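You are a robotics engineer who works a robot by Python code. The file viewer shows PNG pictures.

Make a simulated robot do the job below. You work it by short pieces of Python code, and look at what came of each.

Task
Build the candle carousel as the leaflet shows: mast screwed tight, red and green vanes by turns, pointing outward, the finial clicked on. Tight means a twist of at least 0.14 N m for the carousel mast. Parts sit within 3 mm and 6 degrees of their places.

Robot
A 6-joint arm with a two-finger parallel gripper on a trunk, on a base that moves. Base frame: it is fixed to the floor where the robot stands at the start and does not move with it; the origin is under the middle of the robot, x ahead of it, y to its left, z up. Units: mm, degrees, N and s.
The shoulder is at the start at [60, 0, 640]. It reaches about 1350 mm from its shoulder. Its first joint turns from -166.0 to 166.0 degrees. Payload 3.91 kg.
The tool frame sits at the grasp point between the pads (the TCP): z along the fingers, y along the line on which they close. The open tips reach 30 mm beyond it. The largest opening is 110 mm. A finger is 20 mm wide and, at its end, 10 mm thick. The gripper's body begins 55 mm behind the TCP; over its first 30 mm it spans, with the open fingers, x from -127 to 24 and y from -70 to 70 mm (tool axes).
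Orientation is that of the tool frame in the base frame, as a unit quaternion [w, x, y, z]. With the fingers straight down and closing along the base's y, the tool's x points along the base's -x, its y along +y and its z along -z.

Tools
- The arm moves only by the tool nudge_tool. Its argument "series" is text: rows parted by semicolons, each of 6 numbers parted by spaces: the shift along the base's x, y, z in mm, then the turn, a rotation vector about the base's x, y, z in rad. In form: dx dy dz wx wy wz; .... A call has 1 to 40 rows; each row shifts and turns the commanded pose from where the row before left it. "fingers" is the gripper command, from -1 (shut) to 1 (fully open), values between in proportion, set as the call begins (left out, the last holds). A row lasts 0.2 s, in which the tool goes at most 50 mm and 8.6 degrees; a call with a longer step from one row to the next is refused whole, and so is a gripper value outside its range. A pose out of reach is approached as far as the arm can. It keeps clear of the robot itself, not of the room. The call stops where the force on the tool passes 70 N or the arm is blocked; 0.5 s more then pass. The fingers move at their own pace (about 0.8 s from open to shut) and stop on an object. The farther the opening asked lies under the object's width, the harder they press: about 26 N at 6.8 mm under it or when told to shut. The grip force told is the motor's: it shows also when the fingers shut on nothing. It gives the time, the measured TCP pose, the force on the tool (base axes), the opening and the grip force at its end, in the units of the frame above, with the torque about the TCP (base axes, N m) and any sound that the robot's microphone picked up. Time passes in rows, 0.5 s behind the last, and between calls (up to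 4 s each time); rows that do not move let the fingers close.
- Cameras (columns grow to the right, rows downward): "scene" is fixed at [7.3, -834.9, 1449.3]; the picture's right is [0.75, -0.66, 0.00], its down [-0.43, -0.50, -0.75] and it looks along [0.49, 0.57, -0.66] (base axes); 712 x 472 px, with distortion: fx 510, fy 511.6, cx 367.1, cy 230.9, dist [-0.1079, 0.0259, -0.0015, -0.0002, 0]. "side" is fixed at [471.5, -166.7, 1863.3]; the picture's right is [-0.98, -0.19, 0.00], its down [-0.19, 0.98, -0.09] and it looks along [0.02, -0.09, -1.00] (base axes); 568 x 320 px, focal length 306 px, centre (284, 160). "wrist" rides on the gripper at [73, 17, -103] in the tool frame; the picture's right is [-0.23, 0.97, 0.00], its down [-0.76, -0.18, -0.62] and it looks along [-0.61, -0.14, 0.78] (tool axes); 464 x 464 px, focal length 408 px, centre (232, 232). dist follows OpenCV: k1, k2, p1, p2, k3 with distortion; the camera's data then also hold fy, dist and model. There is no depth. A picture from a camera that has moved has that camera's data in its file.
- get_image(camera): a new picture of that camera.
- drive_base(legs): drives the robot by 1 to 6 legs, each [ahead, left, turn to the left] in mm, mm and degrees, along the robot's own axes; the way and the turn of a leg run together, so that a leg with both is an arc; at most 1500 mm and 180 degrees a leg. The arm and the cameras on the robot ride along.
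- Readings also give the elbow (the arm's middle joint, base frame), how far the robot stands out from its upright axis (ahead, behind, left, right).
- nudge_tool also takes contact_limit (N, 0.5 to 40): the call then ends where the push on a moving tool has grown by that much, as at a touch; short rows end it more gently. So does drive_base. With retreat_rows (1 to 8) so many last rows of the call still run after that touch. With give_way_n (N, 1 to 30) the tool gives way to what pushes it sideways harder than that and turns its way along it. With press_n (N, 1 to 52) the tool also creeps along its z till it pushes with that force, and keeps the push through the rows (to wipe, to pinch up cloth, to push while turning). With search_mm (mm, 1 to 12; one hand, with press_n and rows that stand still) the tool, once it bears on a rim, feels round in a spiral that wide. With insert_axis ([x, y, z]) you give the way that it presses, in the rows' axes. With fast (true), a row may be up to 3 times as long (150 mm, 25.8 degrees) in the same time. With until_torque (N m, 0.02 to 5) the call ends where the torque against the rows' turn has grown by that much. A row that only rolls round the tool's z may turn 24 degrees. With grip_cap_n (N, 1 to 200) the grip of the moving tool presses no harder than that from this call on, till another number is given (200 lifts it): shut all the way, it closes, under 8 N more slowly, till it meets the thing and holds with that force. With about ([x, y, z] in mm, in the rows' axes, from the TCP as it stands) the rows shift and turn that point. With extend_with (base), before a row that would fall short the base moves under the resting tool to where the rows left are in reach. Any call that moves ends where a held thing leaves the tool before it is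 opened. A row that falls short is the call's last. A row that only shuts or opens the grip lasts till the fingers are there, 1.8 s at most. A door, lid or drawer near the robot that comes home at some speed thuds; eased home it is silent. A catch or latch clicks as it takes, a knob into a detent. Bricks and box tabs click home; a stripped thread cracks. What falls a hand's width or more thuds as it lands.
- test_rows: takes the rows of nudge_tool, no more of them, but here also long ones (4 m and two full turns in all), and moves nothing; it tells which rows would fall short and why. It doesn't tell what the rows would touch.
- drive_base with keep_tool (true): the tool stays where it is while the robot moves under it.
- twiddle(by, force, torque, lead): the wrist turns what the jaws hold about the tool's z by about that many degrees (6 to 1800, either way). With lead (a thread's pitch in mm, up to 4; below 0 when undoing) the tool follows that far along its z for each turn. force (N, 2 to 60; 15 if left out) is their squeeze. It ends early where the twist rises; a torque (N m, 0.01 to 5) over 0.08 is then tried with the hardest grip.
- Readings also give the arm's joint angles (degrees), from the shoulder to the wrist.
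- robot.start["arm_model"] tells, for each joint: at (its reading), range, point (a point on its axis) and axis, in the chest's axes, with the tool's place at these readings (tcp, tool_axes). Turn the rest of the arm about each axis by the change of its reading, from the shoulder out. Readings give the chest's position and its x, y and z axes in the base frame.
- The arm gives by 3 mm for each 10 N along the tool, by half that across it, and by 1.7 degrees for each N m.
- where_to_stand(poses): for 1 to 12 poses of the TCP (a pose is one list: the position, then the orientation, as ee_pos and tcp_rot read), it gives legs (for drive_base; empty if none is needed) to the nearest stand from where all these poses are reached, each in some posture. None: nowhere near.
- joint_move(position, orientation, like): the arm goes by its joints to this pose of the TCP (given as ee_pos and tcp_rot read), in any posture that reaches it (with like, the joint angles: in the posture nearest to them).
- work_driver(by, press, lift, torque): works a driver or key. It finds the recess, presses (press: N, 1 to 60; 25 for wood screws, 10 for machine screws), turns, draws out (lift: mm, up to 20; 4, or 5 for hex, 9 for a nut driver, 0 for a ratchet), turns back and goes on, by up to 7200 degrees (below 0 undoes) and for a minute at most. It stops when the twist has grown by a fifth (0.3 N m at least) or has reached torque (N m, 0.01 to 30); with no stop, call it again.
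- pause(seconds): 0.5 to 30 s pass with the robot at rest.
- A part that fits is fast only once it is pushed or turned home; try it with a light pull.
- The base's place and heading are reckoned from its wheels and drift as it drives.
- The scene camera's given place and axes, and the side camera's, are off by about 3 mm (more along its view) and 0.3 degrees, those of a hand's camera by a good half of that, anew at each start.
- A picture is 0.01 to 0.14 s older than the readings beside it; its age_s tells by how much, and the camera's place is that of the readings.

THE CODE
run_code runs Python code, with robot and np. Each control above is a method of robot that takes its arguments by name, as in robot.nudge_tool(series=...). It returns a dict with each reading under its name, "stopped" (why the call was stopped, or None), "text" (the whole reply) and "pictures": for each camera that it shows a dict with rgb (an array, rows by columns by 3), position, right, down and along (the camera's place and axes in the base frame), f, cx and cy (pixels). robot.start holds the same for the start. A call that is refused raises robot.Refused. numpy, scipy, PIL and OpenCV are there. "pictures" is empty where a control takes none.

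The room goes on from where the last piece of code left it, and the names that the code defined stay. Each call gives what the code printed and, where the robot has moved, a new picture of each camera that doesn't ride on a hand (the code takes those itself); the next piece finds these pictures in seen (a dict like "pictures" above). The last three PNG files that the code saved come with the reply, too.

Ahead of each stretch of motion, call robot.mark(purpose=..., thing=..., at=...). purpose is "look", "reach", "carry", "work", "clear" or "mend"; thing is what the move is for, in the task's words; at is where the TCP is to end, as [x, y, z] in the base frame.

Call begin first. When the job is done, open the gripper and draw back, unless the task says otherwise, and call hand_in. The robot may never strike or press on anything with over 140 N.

Request:
begin()

```text
The code runs in /workdir/runs/start0.
t: 0.0
ee_pos: [520.3, -286.6, 1099.4]
tcp_rot: [-0.001, 0.0, 1.0, 0.001]
force: [-0.4, -0.1, -0.5]
torque: [-0.01, 0.0, 0.0]
width: 110.2
gripper_force: 0.1
joint angles: [32.0, -4.9, 0.0, 92.2, 0.0, 92.7, -32.0]
elbow: [54.1, 2.7, 1234.0]
robot x, y, heading: [-0.6, 3.1, -0.1]
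stands out: [649.0, 305.0, 305.0, 357.0]
chest position: [61.0, -1.2, 639.0]
chest axes: [[1.0, 0.0, -0.0023], [0.0, 1.0, 0.0009], [0.0023, -0.0009, 1.0]]
at 0 s; pictures: scene, side
```

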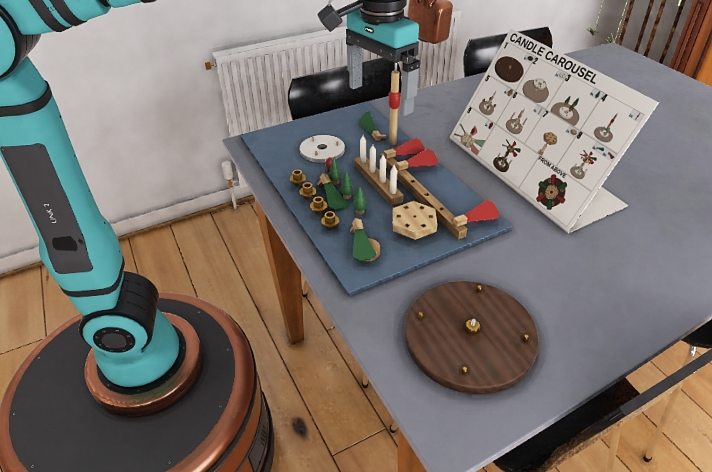

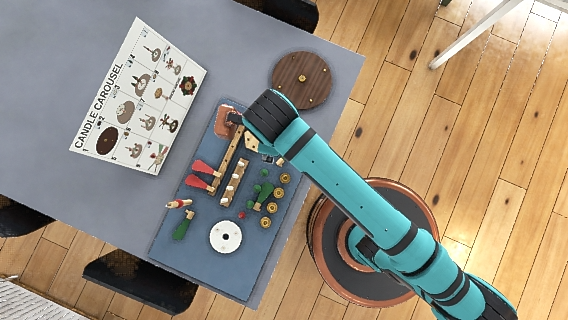

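```python
import numpy as np, cv2, json
from PIL import Image
print({k:(v if k not in('pictures',) else list(v.keys())) for k,v in robot.start.items()})
P0=robot.start['pictures']
for k,v in P0.items():
    print(k,{a:b for a,b in v.items() if a!='rgb'})
def up(img,box,s,name):
    x0,y0,x1,y1=box
    im=Image.fromarray(img).crop(box).resize((int((x1-x0)*s),int((y1-y0)*s)),Image.BICUBIC); im.save(name)
w=robot.get_image(camera='wrist')
print(w.keys())
wp=w['pictures']['wrist']
print({a:b for a,b in wp.items() if a!='rgb'})
up(wp['rgb'],(0,0,464,464),2,'w0.png')
up(P0['scene']['rgb'],(440,20,670,240),5,'leaf.png')
up(P0['scene']['rgb'],(270,50,520,300),5,'tray.png')
```

```text
{'stopped': None, 'text': 't: 0.0\nee_pos: [520.3, -286.6, 1099.4]\ntcp_rot: [-0.001, 0.0, 1.0, 0.001]\nforce: [-0.4, -0.1, -0.5]\ntorque: [-0.01, 0.0, 0.0]\nwidth: 110.2\ngripper_force: 0.1\njoint angles: [32.0, -4.9, 0.0, 92.2, 0.0, 92.7, -32.0]\nelbow: [54.1, 2.7, 1234.0]\nrobot x, y, heading: [-0.6, 3.1, -0.1]\nstands out: [649.0, 305.0, 305.0, 357.0]\nchest position: [61.0, -1.2, 639.0]\nchest axes: [[1.0, 0.0, -0.0023], [0.0, 1.0, 0.0009], [0.0023, -0.0009, 1.0]]', 't': 0.0, 'ee_pos': [520.3, -286.6, 1099.4], 'tcp_rot': [-0.001, 0.0, 1.0, 0.001], 'force': [-0.4, -0.1, -0.5], 'torque': [-0.01, 0.0, 0.0], 'width': 110.2, 'gripper_force': 0.1, 'joint angles': [32.0, -4.9, 0.0, 92.2, 0.0, 92.7, -32.0], 'elbow': [54.1, 2.7, 1234.0], 'robot x, y, heading': [-0.6, 3.1, -0.1], 'stands out': [649.0, 305.0, 305.0, 357.0], 'chest position': [61.0, -1.2, 639.0], 'chest axes': [[1.0, 0.0, -0.0023], [0.0, 1.0, 0.0009], [0.0023, -0.0009, 1.0]], 'pictures': ['scene', 'wrist', 'side'], 'arm_model': {'at': [32.01, -4.94, 0.0, 92.16, 0.02, 92.7, -32.02], 'range': [[-164.0, 164.0], [-84.0, 118.0], [0.0, 0.0], [2.0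, 147.0], [-164.0, 164.0], [-115.0, 115.0], [-172.0, 172.0]], 'point': [[-1.1, 0.4, -149.3], [-1.5, 0.6, 0.7], [-14.9, 8.8, 177.8], [-7.1, 3.7, 595.2], [139.1, -87.8, 650.3], [454.2, -284.8, 669.3], [454.5, -284.9, 599.3]], 'axis': [[0.0023, -0.0009, -1.0], [0.5301, 0.8479, 0.0005], [0.0, 0.0, 0.0], [0.5301, 0.8479, 0.0005], [0.8468, -0.5295, 0.051], [0.5301, 0.8479, 0.0009], [0.0038, -0.0013, -1.0]], 'slides': [False, False, False, False, False, False, False], 'tcp': [455.0, -285.0, 464.3], 'tool_axes': [[-1.0, -0.0001, -0.0038], [0.0, 1.0, -0.0013], [0.0038, -0.0013, -1.0]]}}
scene {'position': array([   7.3, -834.9, 1449.3]), 'right': array([ 0.7526, -0.6584,  0.    ]), 'down': array([-0.4345, -0.4967, -0.7513]), 'along': array([ 0.4947,  0.5655, -0.6599]), 'f': 510.0, 'cx': 367.1, 'cy': 230.9, 'fy': 511.6, 'dist': array([-0.1079,  0.0259, -0.0015, -0.0002,  0.    ]), 'model': 'radial', 'age_s': 0.116}
wrist {'position': array([ 448.4, -269.9, 1203.9]), 'right': array([2.282e-01, 9.737e-01, 6.000e-04]), 'down': array([ 0.7621, -0.179 ,  0.6223]), 'along': array([ 0.606 , -0.1416, -0.7828]), 'f': 408.4, 'cx': 232.0, 'cy': 232.0, 'age_s': 0.139}
side {'position': array([ 471.5, -166.7, 1863.3]), 'right': array([-0.9811, -0.1934,  0.    ]), 'down': array([-0.1927,  0.9774, -0.0872]), 'along': array([ 0.0169, -0.0855, -0.9962]), 'f': 306.5, 'cx': 284.0, 'cy': 160.0, 'age_s': 0.126}
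dict_keys(['stopped', 'text', 'taken', 'pictures'])
{'position': array([ 448.4, -269.9, 1203.9]), 'right': array([2.282e-01, 9.737e-01, 6.000e-04]), 'down': array([ 0.7621, -0.179 ,  0.6223]), 'along': array([ 0.606 , -0.1416, -0.7828]), 'f': 408.4, 'cx': 232.0, 'cy': 232.0, 'age_s': 0.139}
at 0 s; pictures: w0.png, leaf.png, tray.png
```

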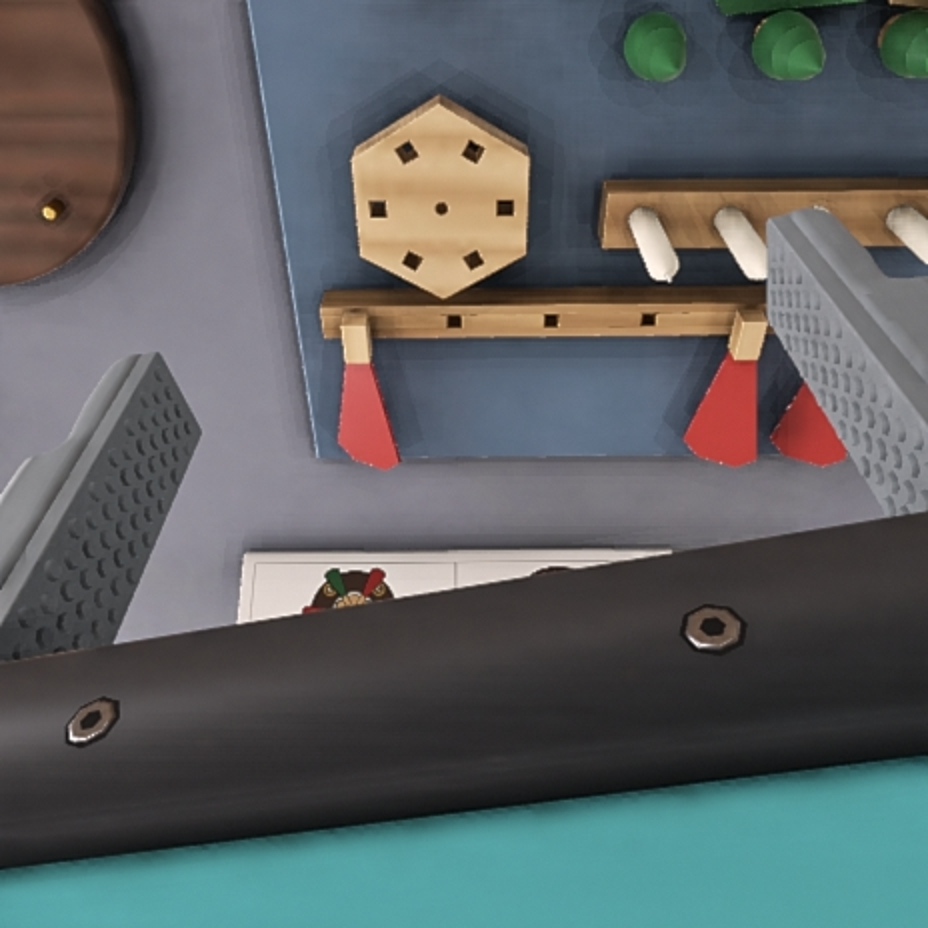

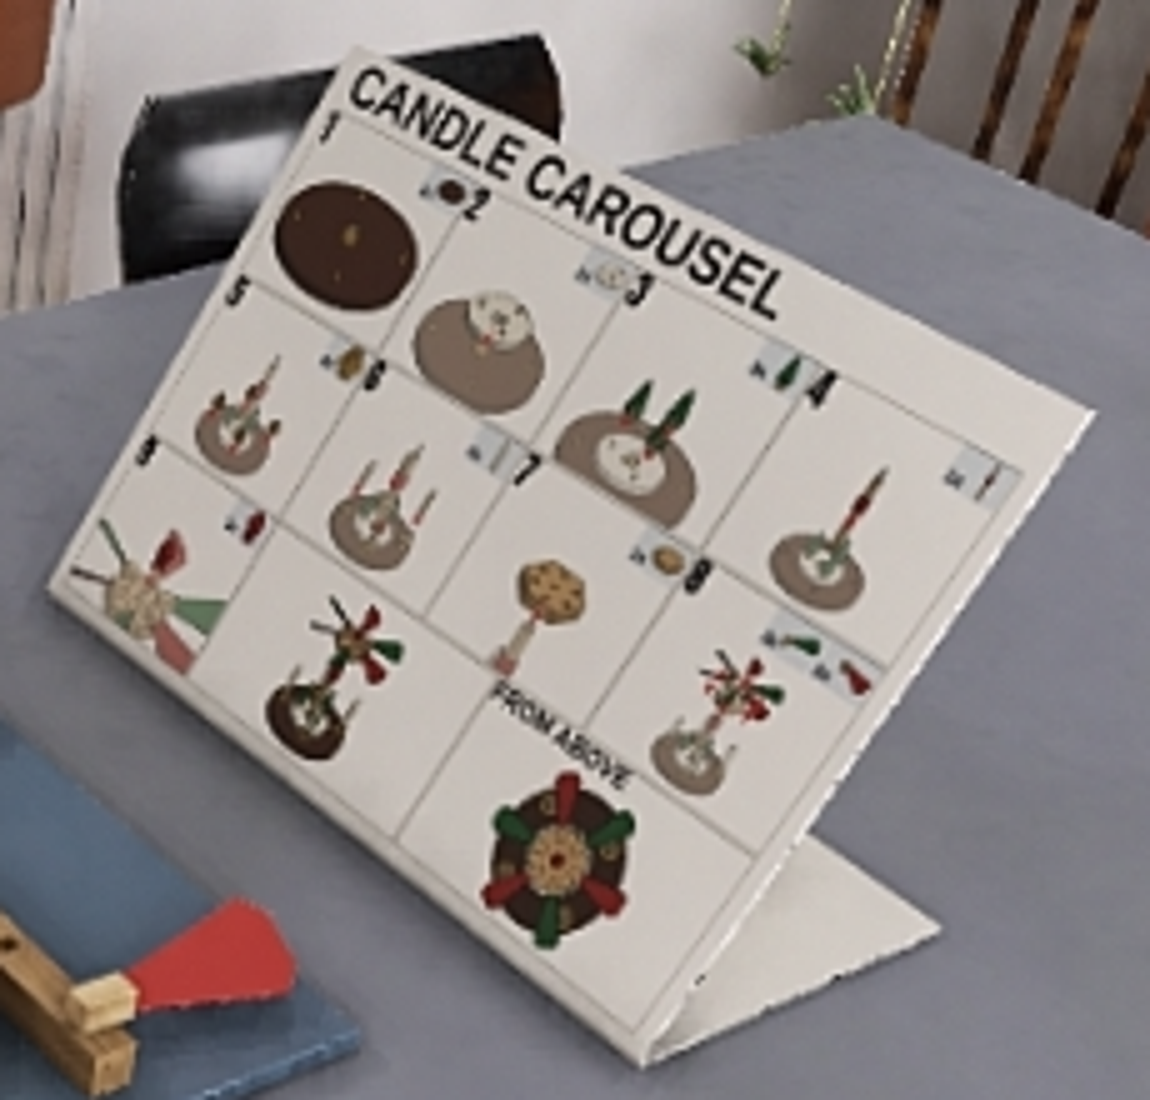

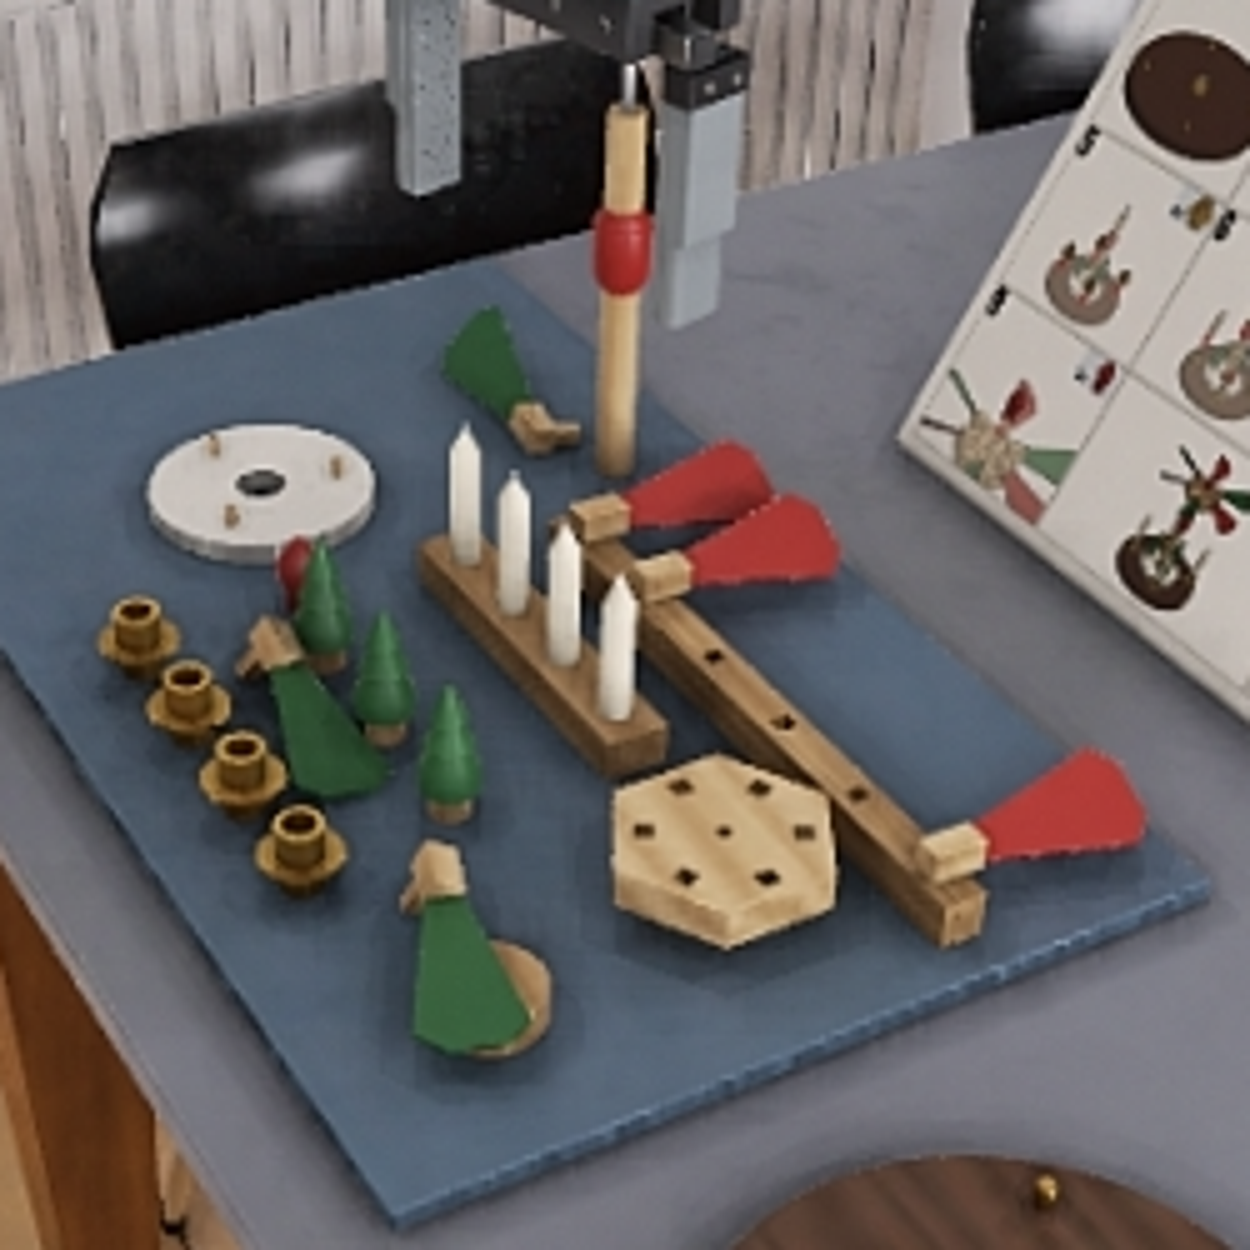

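```python
from scipy.spatial.transform import Rotation as Rot
from scipy.optimize import least_squares
def camR(c): return np.array([c['right'],c['down'],c['along']],float)
def proj(c,P):
    P=np.atleast_2d(np.array(P,float)); q=(P-c['position'])@camR(c).T
    x=q[:,0]/q[:,2]; y=q[:,1]/q[:,2]
    if 'dist' in c:
        k1,k2,p1,p2,k3=c['dist']; r2=x*x+y*y; f=1+k1*r2+k2*r2*r2+k3*r2**3
        x,y=x*f+2*p1*x*y+p2*(r2+2*x*x), y*f+p1*(r2+2*y*y)+2*p2*x*y
    return np.stack([c['f']*x+c['cx'],c.get('fy',c['f'])*y+c['cy']],1)
def ray(c,u,v):
    x=(u-c['cx'])/c['f']; y=(v-c['cy'])/c.get('fy',c['f'])
    if 'dist' in c:
        k1,k2,p1,p2,k3=c['dist']; x0,y0=x,y
        for i in range(20):
            r2=x*x+y*y; f=1+k1*r2+k2*r2*r2+k3*r2**3
            x,y=(x0-2*p1*x*y-p2*(r2+2*x*x))/f,(y0-p1*(r2+2*y*y)-2*p2*x*y)/f
    d=camR(c).T@np.array([x,y,1.]); return d/np.linalg.norm(d)
def onz(c,u,v,z):
    d=ray(c,u,v); return c['position']+d*(z-c['position'][2])/d[2]
def tri(obs):
    A=np.zeros((3,3));b=np.zeros(3)
    for c,u,v in obs:
        d=ray(c,u,v); M=np.eye(3)-np.outer(d,d); A+=M; b+=M@c['position']
    p=np.linalg.solve(A,b)
    return p,[np.round(proj(c,p)[0]-[u,v],1).tolist() for c,u,v in obs]
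np.set_printoptions(precision=2,suppress=True)
up(P0['side']['rgb'],(140,90,320,310),6,'side.png')
up(P0['side']['rgb'],(55,5,220,185),7,'leaf2.png')
up(P0['scene']['rgb'],(390,270,550,400),7,'base.png')
```

```text
at 0 s; pictures: side.png, leaf2.png, base.png
```

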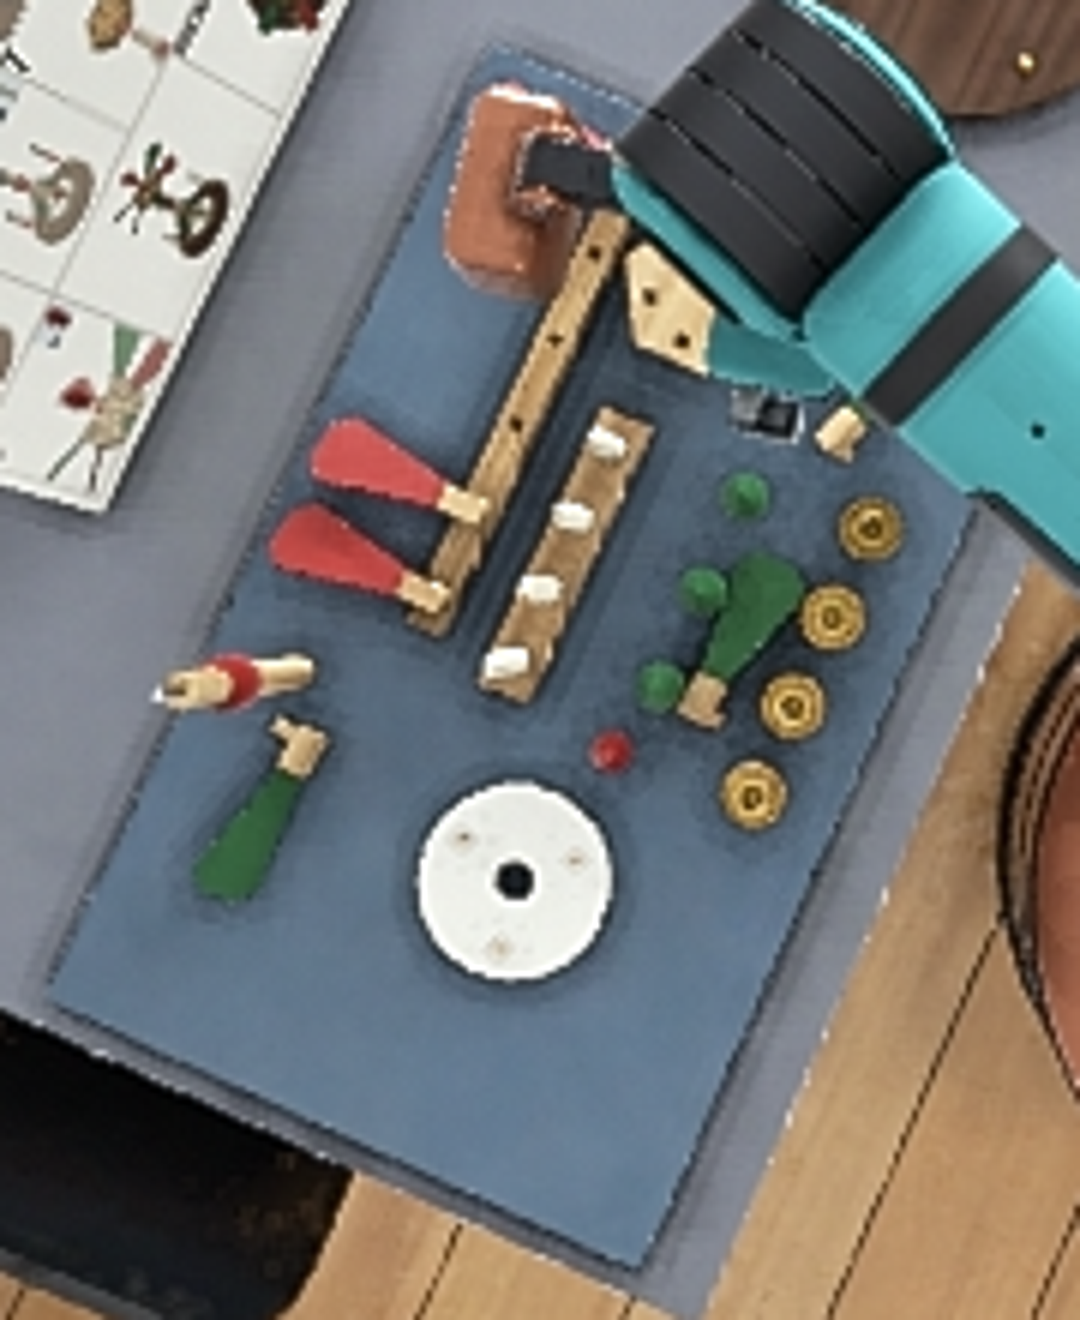

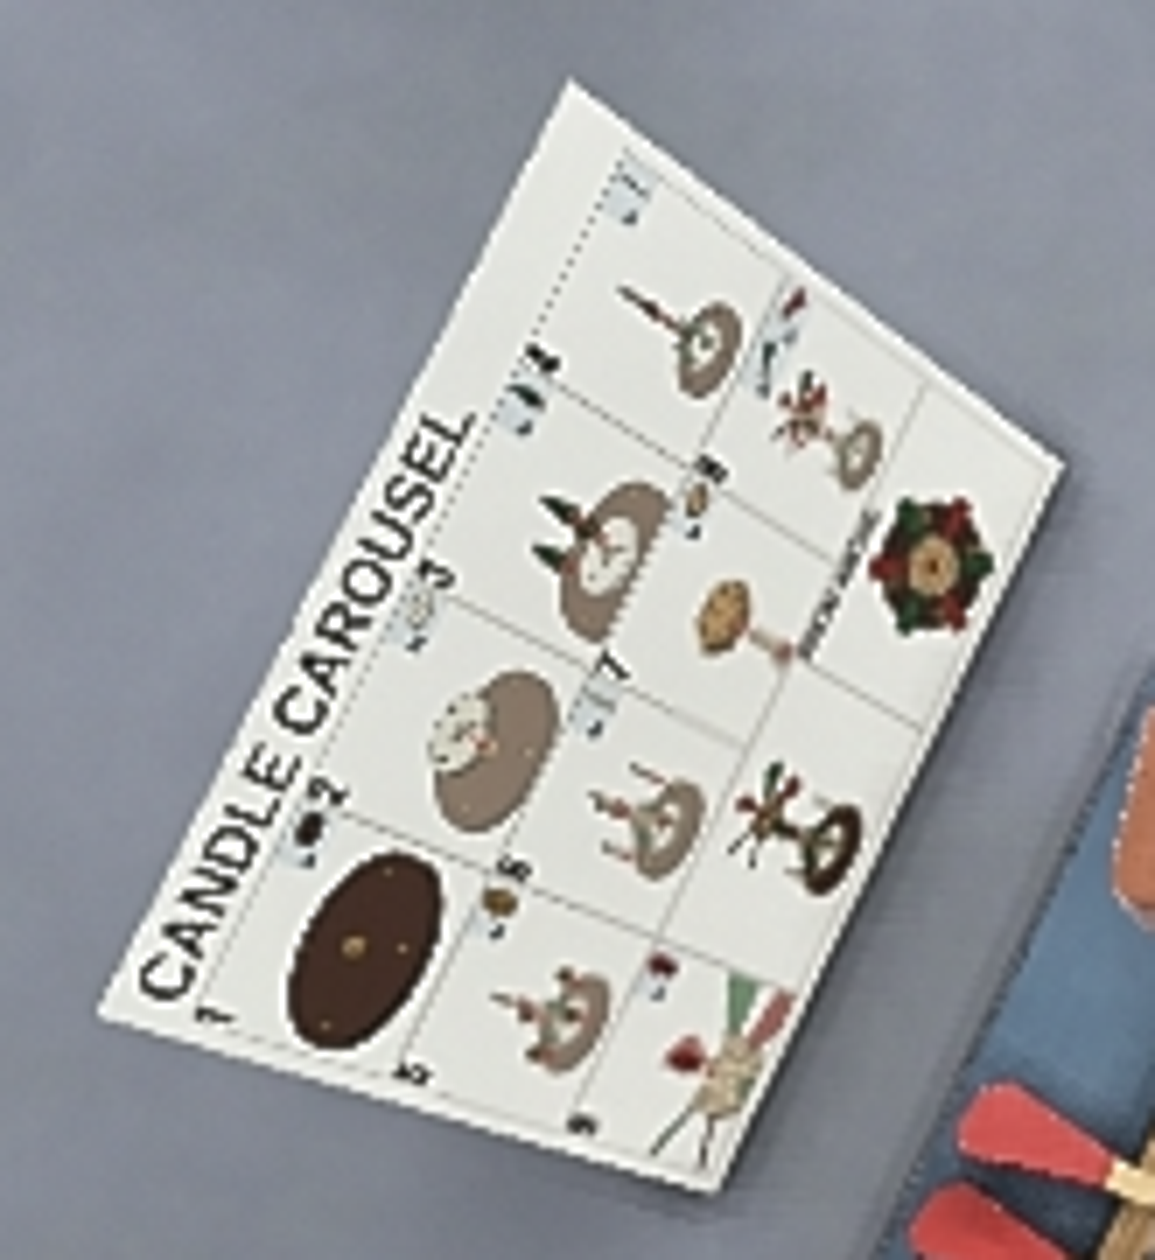

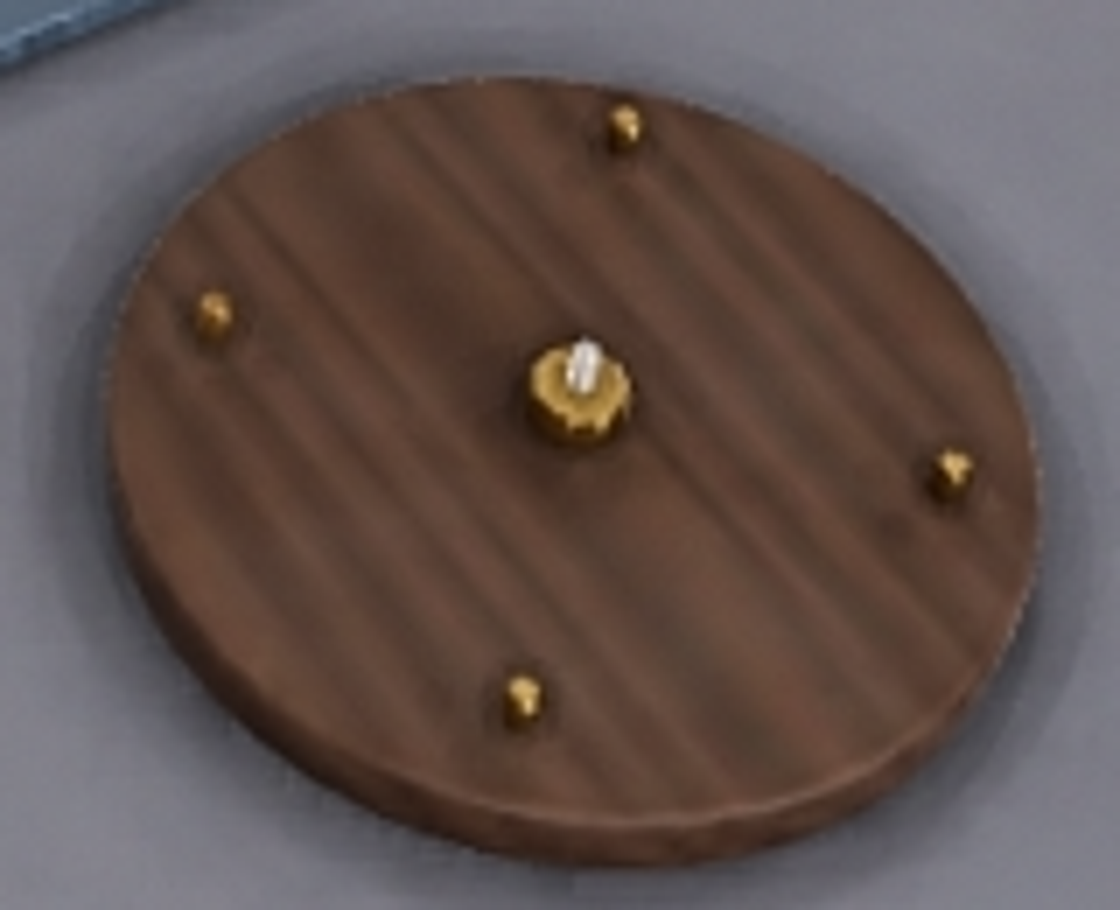

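```python
S=P0['scene'];D=P0['side'];W0=wp
def t(X,Y): return (S,270+X/5,50+Y/5)
def d(X,Y): return (D,140+X/6,90+Y/6)
def b(X,Y): return (S,390+X/7,270+Y/7)
def w(X,Y): return (W0,X/2,Y/2)
pts={
'disc c':[t(260,482),d(515,881)],
'disc p1':[t(214,440),d(501,948)],
'disc p2':[t(336,458),d(463,838)],
'disc p3':[t(232,510),d(576,860)],
'cup1':[t(137,607),d(753,797)],
'cup2':[t(187,673),d(793,707)],
'cup3':[t(241,744),d(833,618)],
'cup4':[t(300,817),d(871,528)],
'tree1':[t(322,537),d(657,686)],
'tree2':[t(384,610),d(700,591),w(812,52)],
'tree3':[t(450,683),d(745,495),w(680,50)],
'finial':[t(298,540),d(610,752)],
'cand1':[t(465,425),d(490,667)],
'cand2':[t(514,472),d(524,589)],
'cand3':[t(566,523),d(558,514)],
'cand4':[t(621,574),d(592,436),w(672,278)],
'masttop':[t(629,65),d(157,695)],
'mastbot':[t(615,465),d(302,668)],
'hubc':[t(724,831),w(441,208)],
'rackh1':[t(714,656),d(516,424),w(648,319)],
'rackh2':[t(784,722),d(556,339),w(551,320)],
'rackh3':[t(858,793),d(596,252),w(455,321)],
'traycorner':[t(1207,880),w(316,457)],
'g1block':[t(535,420),d(303,750)],
'g2block':[t(275,640),d(703,697)],
'g3block':[t(438,865),d(840,430)],
'basepin':[b(625,120),(D,140+1025/6,90+62/6),w(50,211)],
'stud':[b(586,345),(D,302,78)],
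}
for k,v in pts.items(): print(k,*tri(v))
```

```text
disc c [633.22  43.6  781.83] [[1.3, -0.1], [0.6, 0.7]]
disc p1 [632.39  80.26 789.31] [[1.1, -0.1], [0.6, 0.6]]
disc p2 [665.97  24.   791.28] [[1.4, -0.2], [0.7, 0.8]]
disc p3 [600.78  23.49 788.93] [[1.1, -0.1], [0.5, 0.6]]
cup1 [507.38 -33.1  805.01] [[1.3, -0.1], [0.6, 0.6]]
cup2 [495.2  -87.1  804.51] [[1.2, -0.1], [0.5, 0.6]]
cup3 [ 482.94 -141.16  803.92] [[1.1, -0.1], [0.5, 0.5]]
cup4 [ 471.43 -195.76  804.95] [[1.2, -0.1], [0.5, 0.5]]
tree1 [570.53 -86.72 840.65] [[1.0, -0.1], [0.4, 0.5]]
tree2 [ 557.24 -144.69  836.72] [[0.9, 0.7], [0.8, -0.2], [4.3, 1.6]]
tree3 [ 543.86 -200.51  837.52] [[0.2, 0.2], [0.6, 0.2], [0.7, 2.5]]
finial [591.47 -42.18 808.3 ] [[1.4, -0.1], [0.6, 0.7]]
cand1 [659.07 -80.2  858.91] [[1.3, -0.2], [0.6, 0.7]]
cand2 [ 649.44 -124.65  859.12] [[1.5, -0.2], [0.7, 0.8]]
cand3 [ 640.09 -168.16  858.03] [[1.4, -0.2], [0.6, 0.7]]
cand4 [ 630.19 -213.97  859.98] [[2.0, -0.3], [0.7, 0.6], [1.3, -1.0]]
masttop [787.84 -46.57 981.23] [[1.5, -0.3], [0.8, 1.0]]
mastbot [783.03 -51.06 774.84] [[1.2, -0.2], [0.6, 0.7]]
hubc [ 591.9  -314.17  807.12] [[1.4, -0.6], [0.8, -3.1]]
rackh1 [ 686.59 -217.    793.75] [[1.8, -0.4], [0.5, 0.1], [2.2, -1.7]]
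rackh2 [ 674.24 -270.46  794.54] [[1.6, -0.5], [0.4, 0.0], [1.8, -1.7]]
rackh3 [ 661.82 -324.16  795.47] [[1.7, -0.6], [0.3, 0.4], [0.6, -1.6]]
traycorner [ 747.98 -440.17  775.79] [[1.1, -1.0], [0.2, -2.3]]
g1block [768.96  -6.5  786.14] [[1.1, -0.2], [0.5, 0.6]]
g2block [546.97 -81.6  794.6 ] [[1.4, -0.1], [0.6, 0.7]]
g3block [ 499.76 -247.97  797.62] [[1.5, -0.2], [0.6, 0.6]]
basepin [ 500.32 -498.72  830.61] [[-22.0, -5.7], [-16.4, -9.9], [-35.2, -47.6]]
stud [ 482.24 -556.92  800.87] [[0.9, -0.2], [0.2, 0.4]]
at 0 s; pictures: none, as the robot has not moved
```

```python
def avgimg(cam,n=6):
    acc=None
    for i in range(n):
        p=robot.get_image(camera=cam)['pictures'][cam]
        acc=p['rgb'].astype(float) if acc is None else acc+p['rgb']
    p=dict(p); p['rgb']=np.clip(acc/n,0,255).round().astype(np.uint8); return p
def rect(c,o,ex,ey,W,H,s,off=0.5):
    # view of plane, centre o, picture right = ex, picture down = ey, size W x H mm, s px/mm
    X,Y=np.meshgrid((np.arange(int(W*s))+.5)/s-W/2,(np.arange(int(H*s))+.5)/s-H/2)
    P=np.array(o,float)+X.reshape(-1,1)*np.array(ex,float)+Y.reshape(-1,1)*np.array(ey,float)
    uv=proj(c,P).reshape(X.shape+(2,)).astype(np.float32)-off
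    return cv2.remap(c['rgb'],uv[...,0],uv[...,1],cv2.INTER_CUBIC)
def top(c,x,y,z,W,s,grid=10):
    im=rect(c,[x,y,z],[1,0,0],[0,-1,0],W,W,s).copy()
    if grid:
        ov=im.copy()
        for g in np.arange(np.ceil((x-W/2)/grid)*grid,x+W/2,grid):
            X=int(round((g-x+W/2)*s)); cv2.line(ov,(X,0),(X,im.shape[0]),(255,255,0),1); cv2.putText(im,str(int(g)),(X+1,10),0,0.33,(255,255,0),1);cv2.putText(ov,str(int(g)),(X+1,10),0,0.33,(255,255,0),1)
        for g in np.arange(np.ceil((y-W/2)/grid)*grid,y+W/2,grid):
            Y=int(round((y-g+W/2)*s)); cv2.line(ov,(0,Y),(im.shape[1],Y),(255,255,0),1); cv2.putText(im,str(int(g)),(0,Y-1),0,0.33,(255,255,0),1);cv2.putText(ov,str(int(g)),(0,Y-1),0,0.33,(255,255,0),1)
        im=cv2.addWeighted(im,.75,ov,.25,0)
    return im
def save(im,n): Image.fromarray(im).save(n)
S=avgimg('scene',8);D=avgimg('side',8)
save(np.hstack([top(S,633,44,782,150,4),top(D,633,44,782,150,4)]),'a.png')
save(np.hstack([top(S,482,-557,787,240,3),top(D,482,-557,787,240,3)]),'b.png')
def l(X,Y): return (S,440+X/5,20+Y/5)
def l2(X,Y): return (D,55+X/7,5+Y/7)
TL=tri([l(358,47),l2(98,1017)]);TR=tri([l(1097,412),l2(570,78)]);BL=tri([l(48,590),l2(716,1192)]);BR=tri([l(642,1062),l2(1064,463)])
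print(TL,TR,BL,BR)
TL,TR,BL,BR=[a[0] for a in (TL,TR,BL,BR)]
ex=(TR-TL+BR-BL)/2; ey=(BL-TL+BR-TR)/2; LW=np.linalg.norm(ex);LH=np.linalg.norm(ey);ex/=LW;ey/=LH;LC=(TL+TR+BL+BR)/4
print(LW,LH,ex,ey,LC)
im=rect(S,LC,ex,ey,LW+10,LH+10,4)
im=cv2.addWeighted(im,1.8,cv2.GaussianBlur(im,(0,0),7),-0.8,0)
save(im,'c.png')
up(S['rgb'],(300,0,470,130),7,'hand.png')
```

```text
(array([1071.07, -149.09, 1023.18]), [[0.8, -0.3], [0.5, 0.6]]) (array([ 977.81, -559.93, 1025.79]), [[1.3, -0.5], [0.5, 0.9]]) (array([ 922.23, -117.35,  765.05]), [[1.1, -0.3], [0.5, 0.7]]) (array([ 830.68, -526.89,  765.82]), [[1.1, -0.3], [0.3, 0.6]])
420.47485375477754 300.089003493386 [-0.22 -0.98  0.  ] [-0.49  0.11 -0.86] [ 950.45 -338.31  894.96]
at 0 s; pictures: b.png, c.png, hand.png
```

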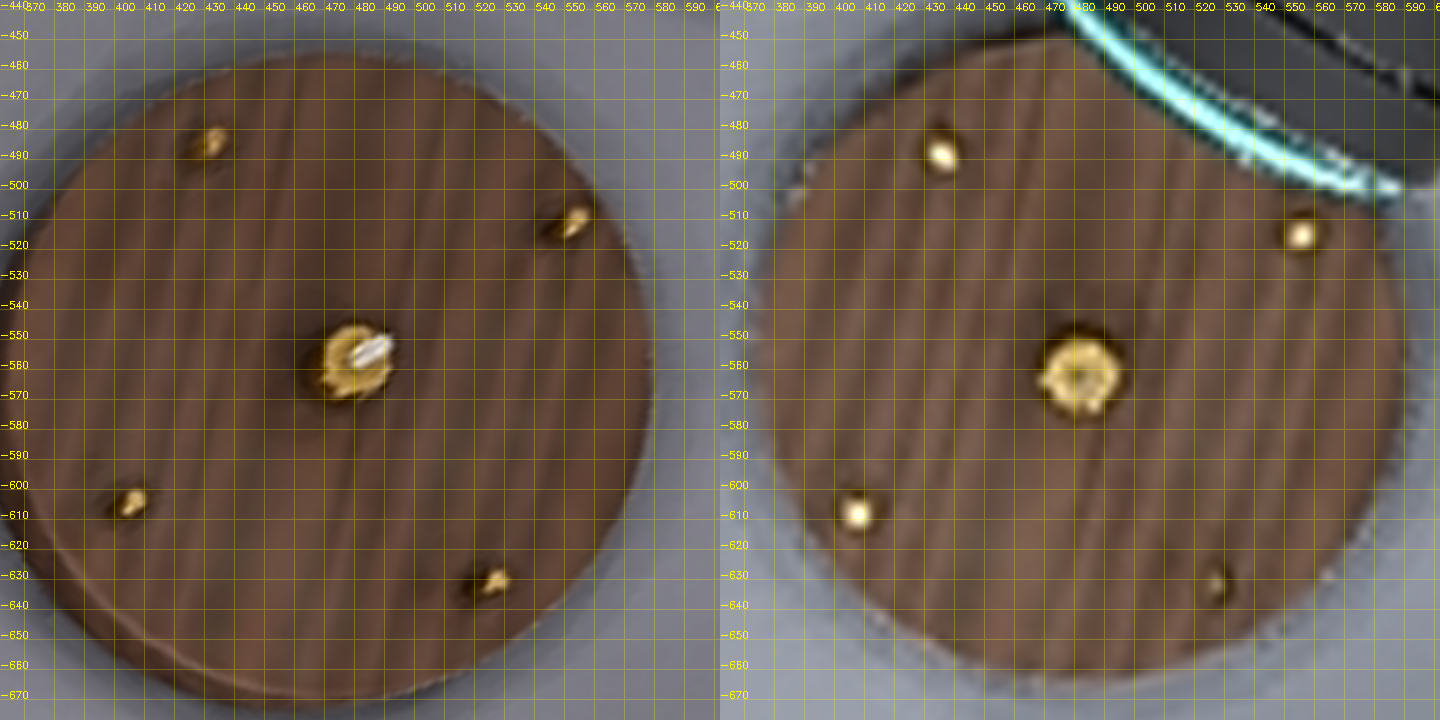

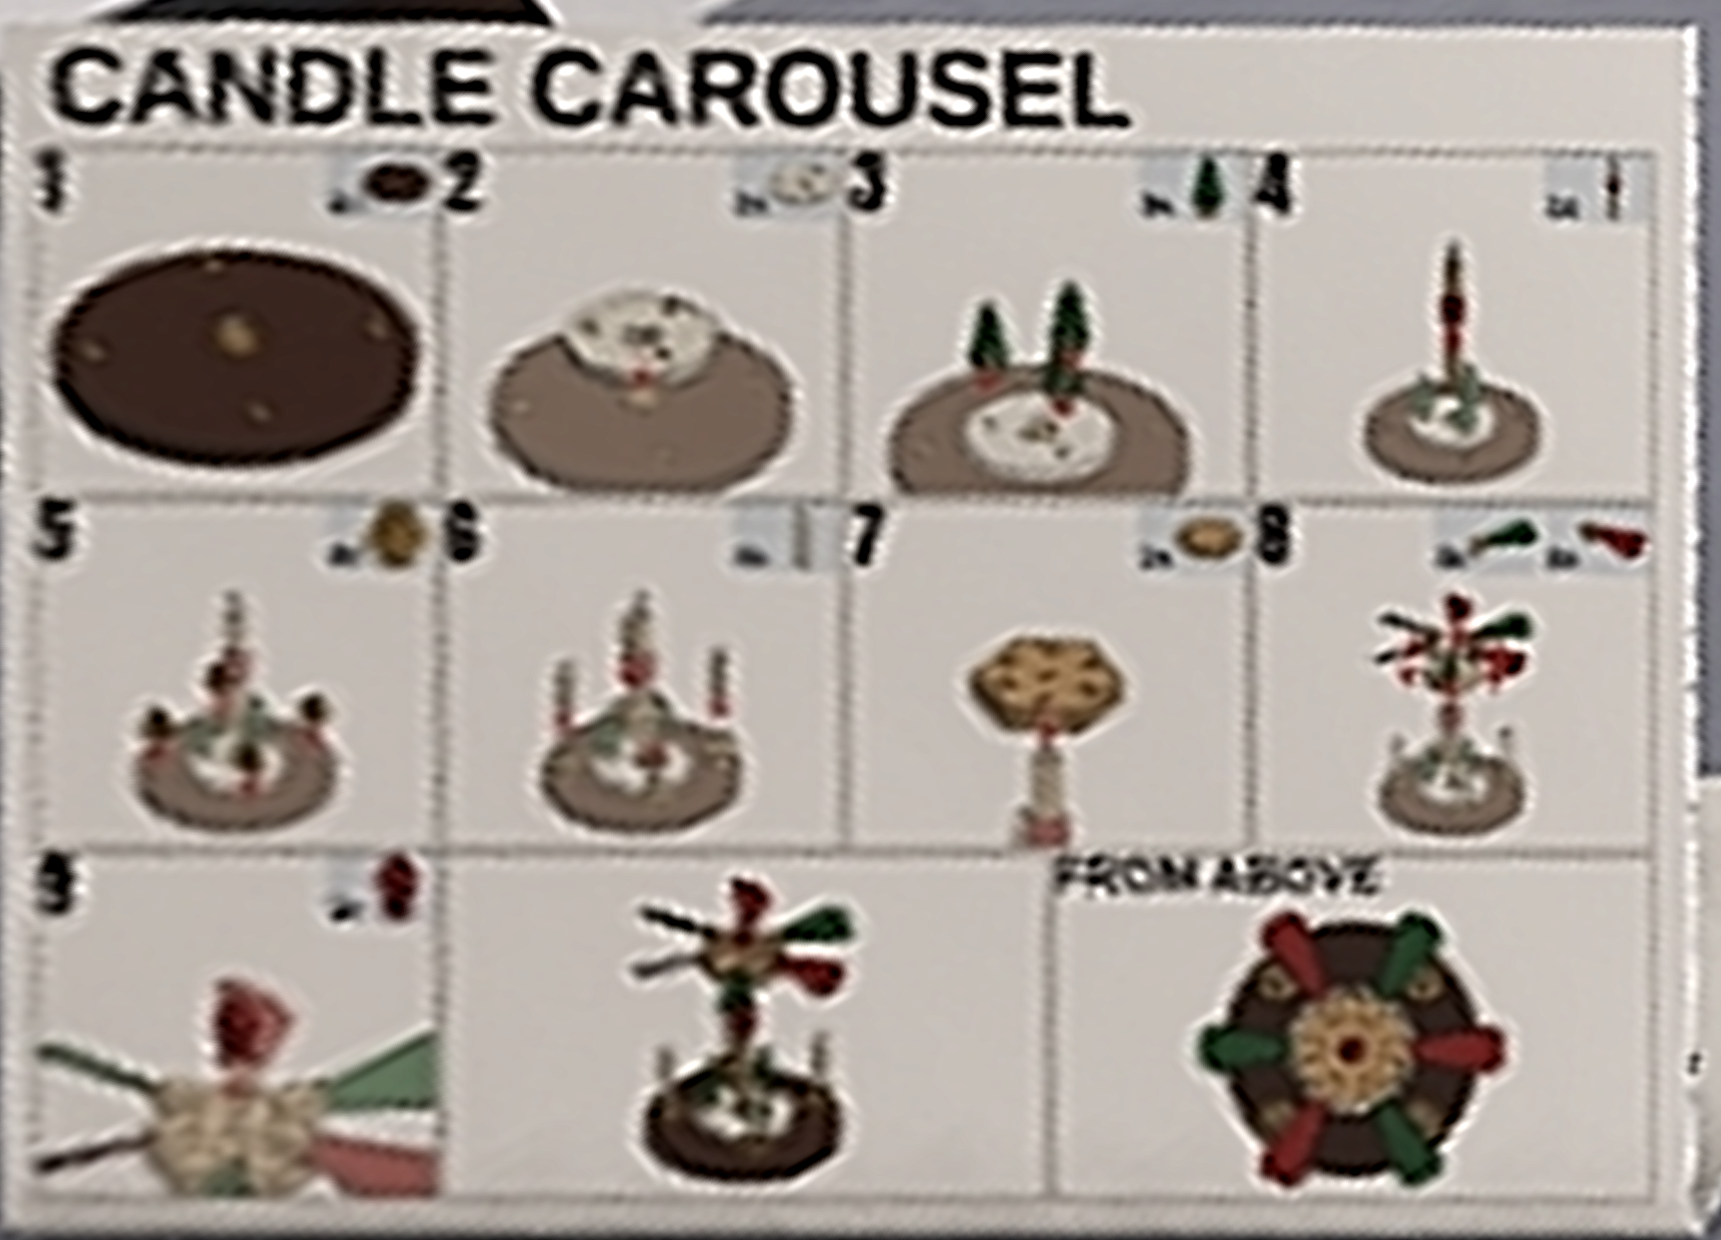

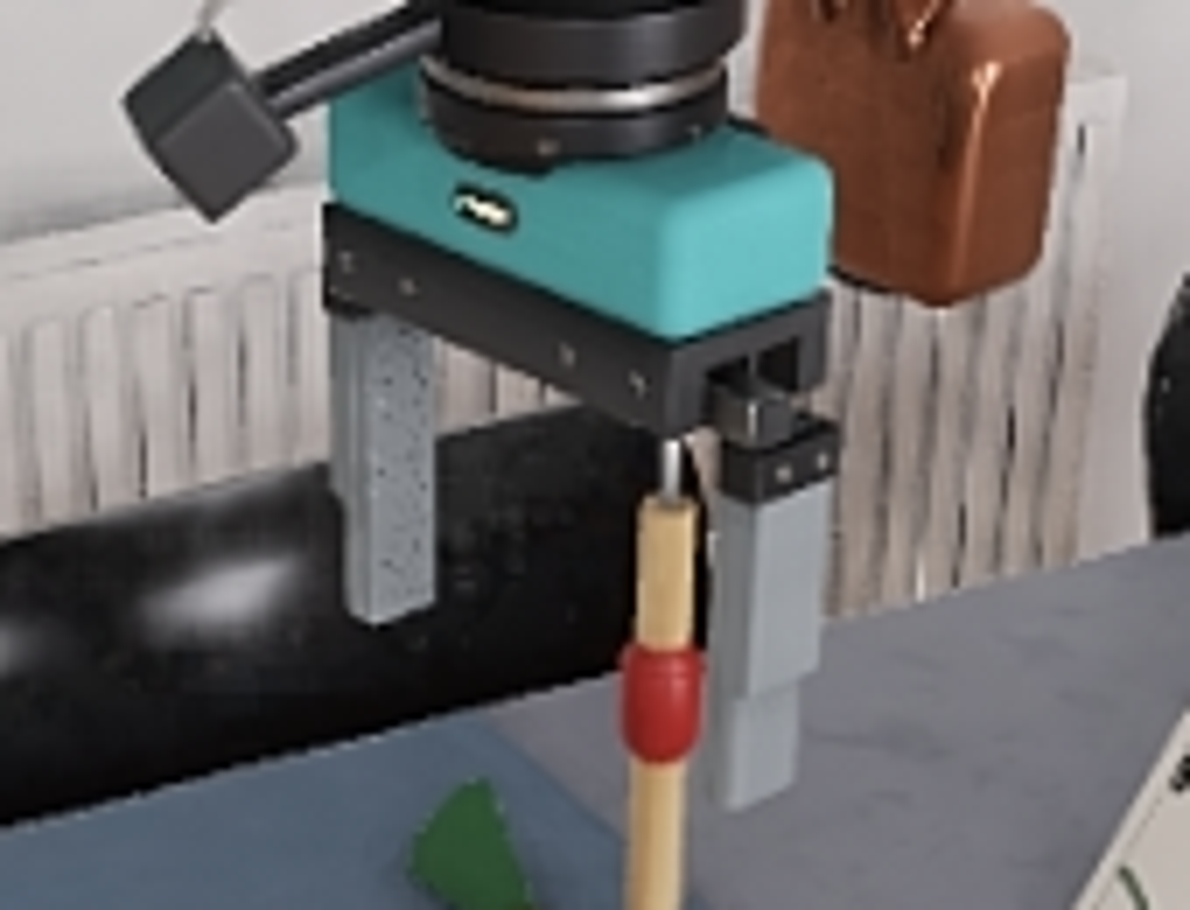

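View /workdir/runs/start0/a.png

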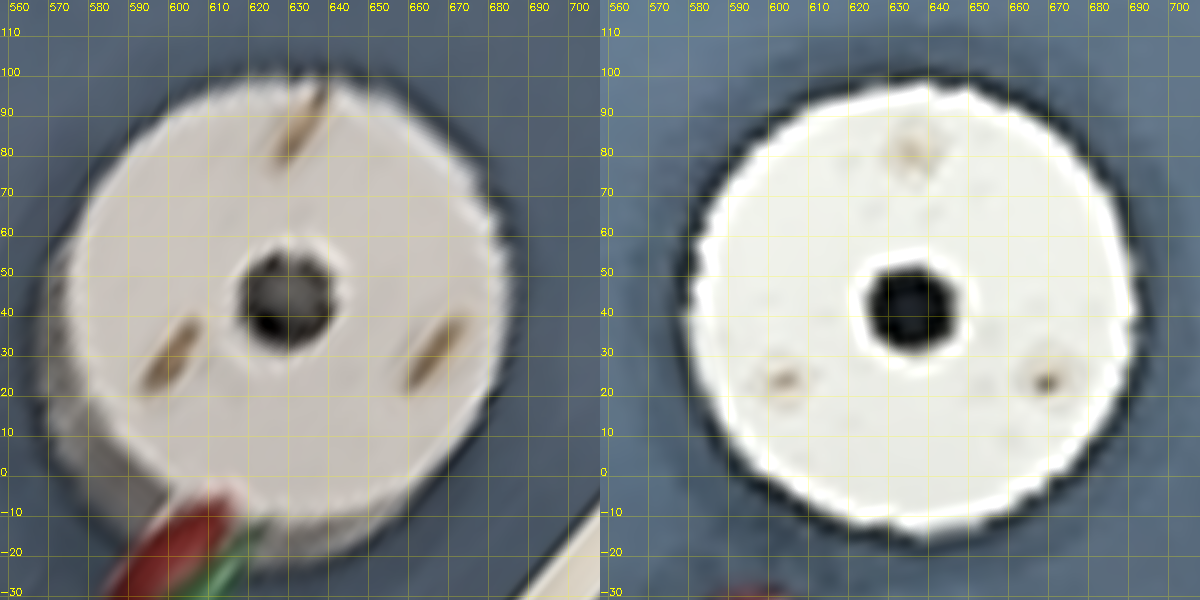

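```python
import pickle
def q2R(q): return Rot.from_quat([q[1],q[2],q[3],q[0]]).as_matrix()
def R2q(R): q=Rot.from_matrix(R).as_quat(); return [q[3],q[0],q[1],q[2]]
RD=np.diag([-1.,1,-1])
def Rz(a): return Rot.from_euler('z',a,degrees=True).as_matrix()
def Rpsi(a): return Rz(a)@RD
def psi_of(R): return np.degrees(np.arctan2(-R[0,1],R[1,1]))
class St: pass
st=St(); st.r=robot.start; st.p=np.array(robot.start['ee_pos']); st.R=q2R(robot.start['tcp_rot'])
st.cp=st.p.copy(); st.cR=st.R.copy()
def upd(r,show=True):
    st.r=r; st.p=np.array(r['ee_pos'],float); st.R=q2R(r['tcp_rot'])
    if show:
        print('t',r['t'],'p',st.p,'psi %.2f'%psi_of(st.R),'z',np.round(st.R[:,2],4).tolist(),'F',r['force'],'T',r['torque'],'w',r['width'],'gf',r['gripper_force'],'stop',r['stopped'],'| cmd-p',st.cp-st.p,'J',r['joint angles'])
        ex=[l for l in r['text'].split('\n') if l.split(':')[0] not in ('t','ee_pos','tcp_rot','force','torque','width','gripper_force','joint angles','elbow','robot x, y, heading','stands out','chest position','chest axes')]
        if ex: print('   ',ex)
    return r
# hand outline check
def boxpts(x,y,z): return np.array([[a,b,c] for a in x for b in y for c in z],float)
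def drawbox(im,c,p,R,B,o,s,col):
    uv=(proj(c,p+B@R.T)-o)*s
    for i in range(8):
        for k in (1,2,4):
            if not i&k: cv2.line(im,tuple(uv[i].round().astype(int).tolist()),tuple(uv[i|k].round().astype(int).tolist()),col,1)
HB=[boxpts((-24,24),(-62,62),(-105,-55)),boxpts((-127,-85),(-35,35),(-150,-70)),boxpts((-10,10),(55,65),(-55,30)),boxpts((-10,10),(-55,-65),(-55,30)),boxpts((65,105),(0,34),(-135,-95))]
def crop(c,box,s):
    x0,y0,x1,y1=box
    return np.array(Image.fromarray(c['rgb']).crop(box).resize((int((x1-x0)*s),int((y1-y0)*s)),Image.BICUBIC))
im=crop(S,(300,0,470,130),6)
for B in HB: drawbox(im,S,st.p,st.R,B,np.array([300,0]),6,(255,255,0))
save(im,'a.png')
im=crop(D,(190,70,320,190),7)
for B in HB: drawbox(im,D,st.p,st.R,B,np.array([190,70]),7,(255,255,0))
save(im,'b.png')
```

```text
at 0 s; pictures: a.png, b.png
```

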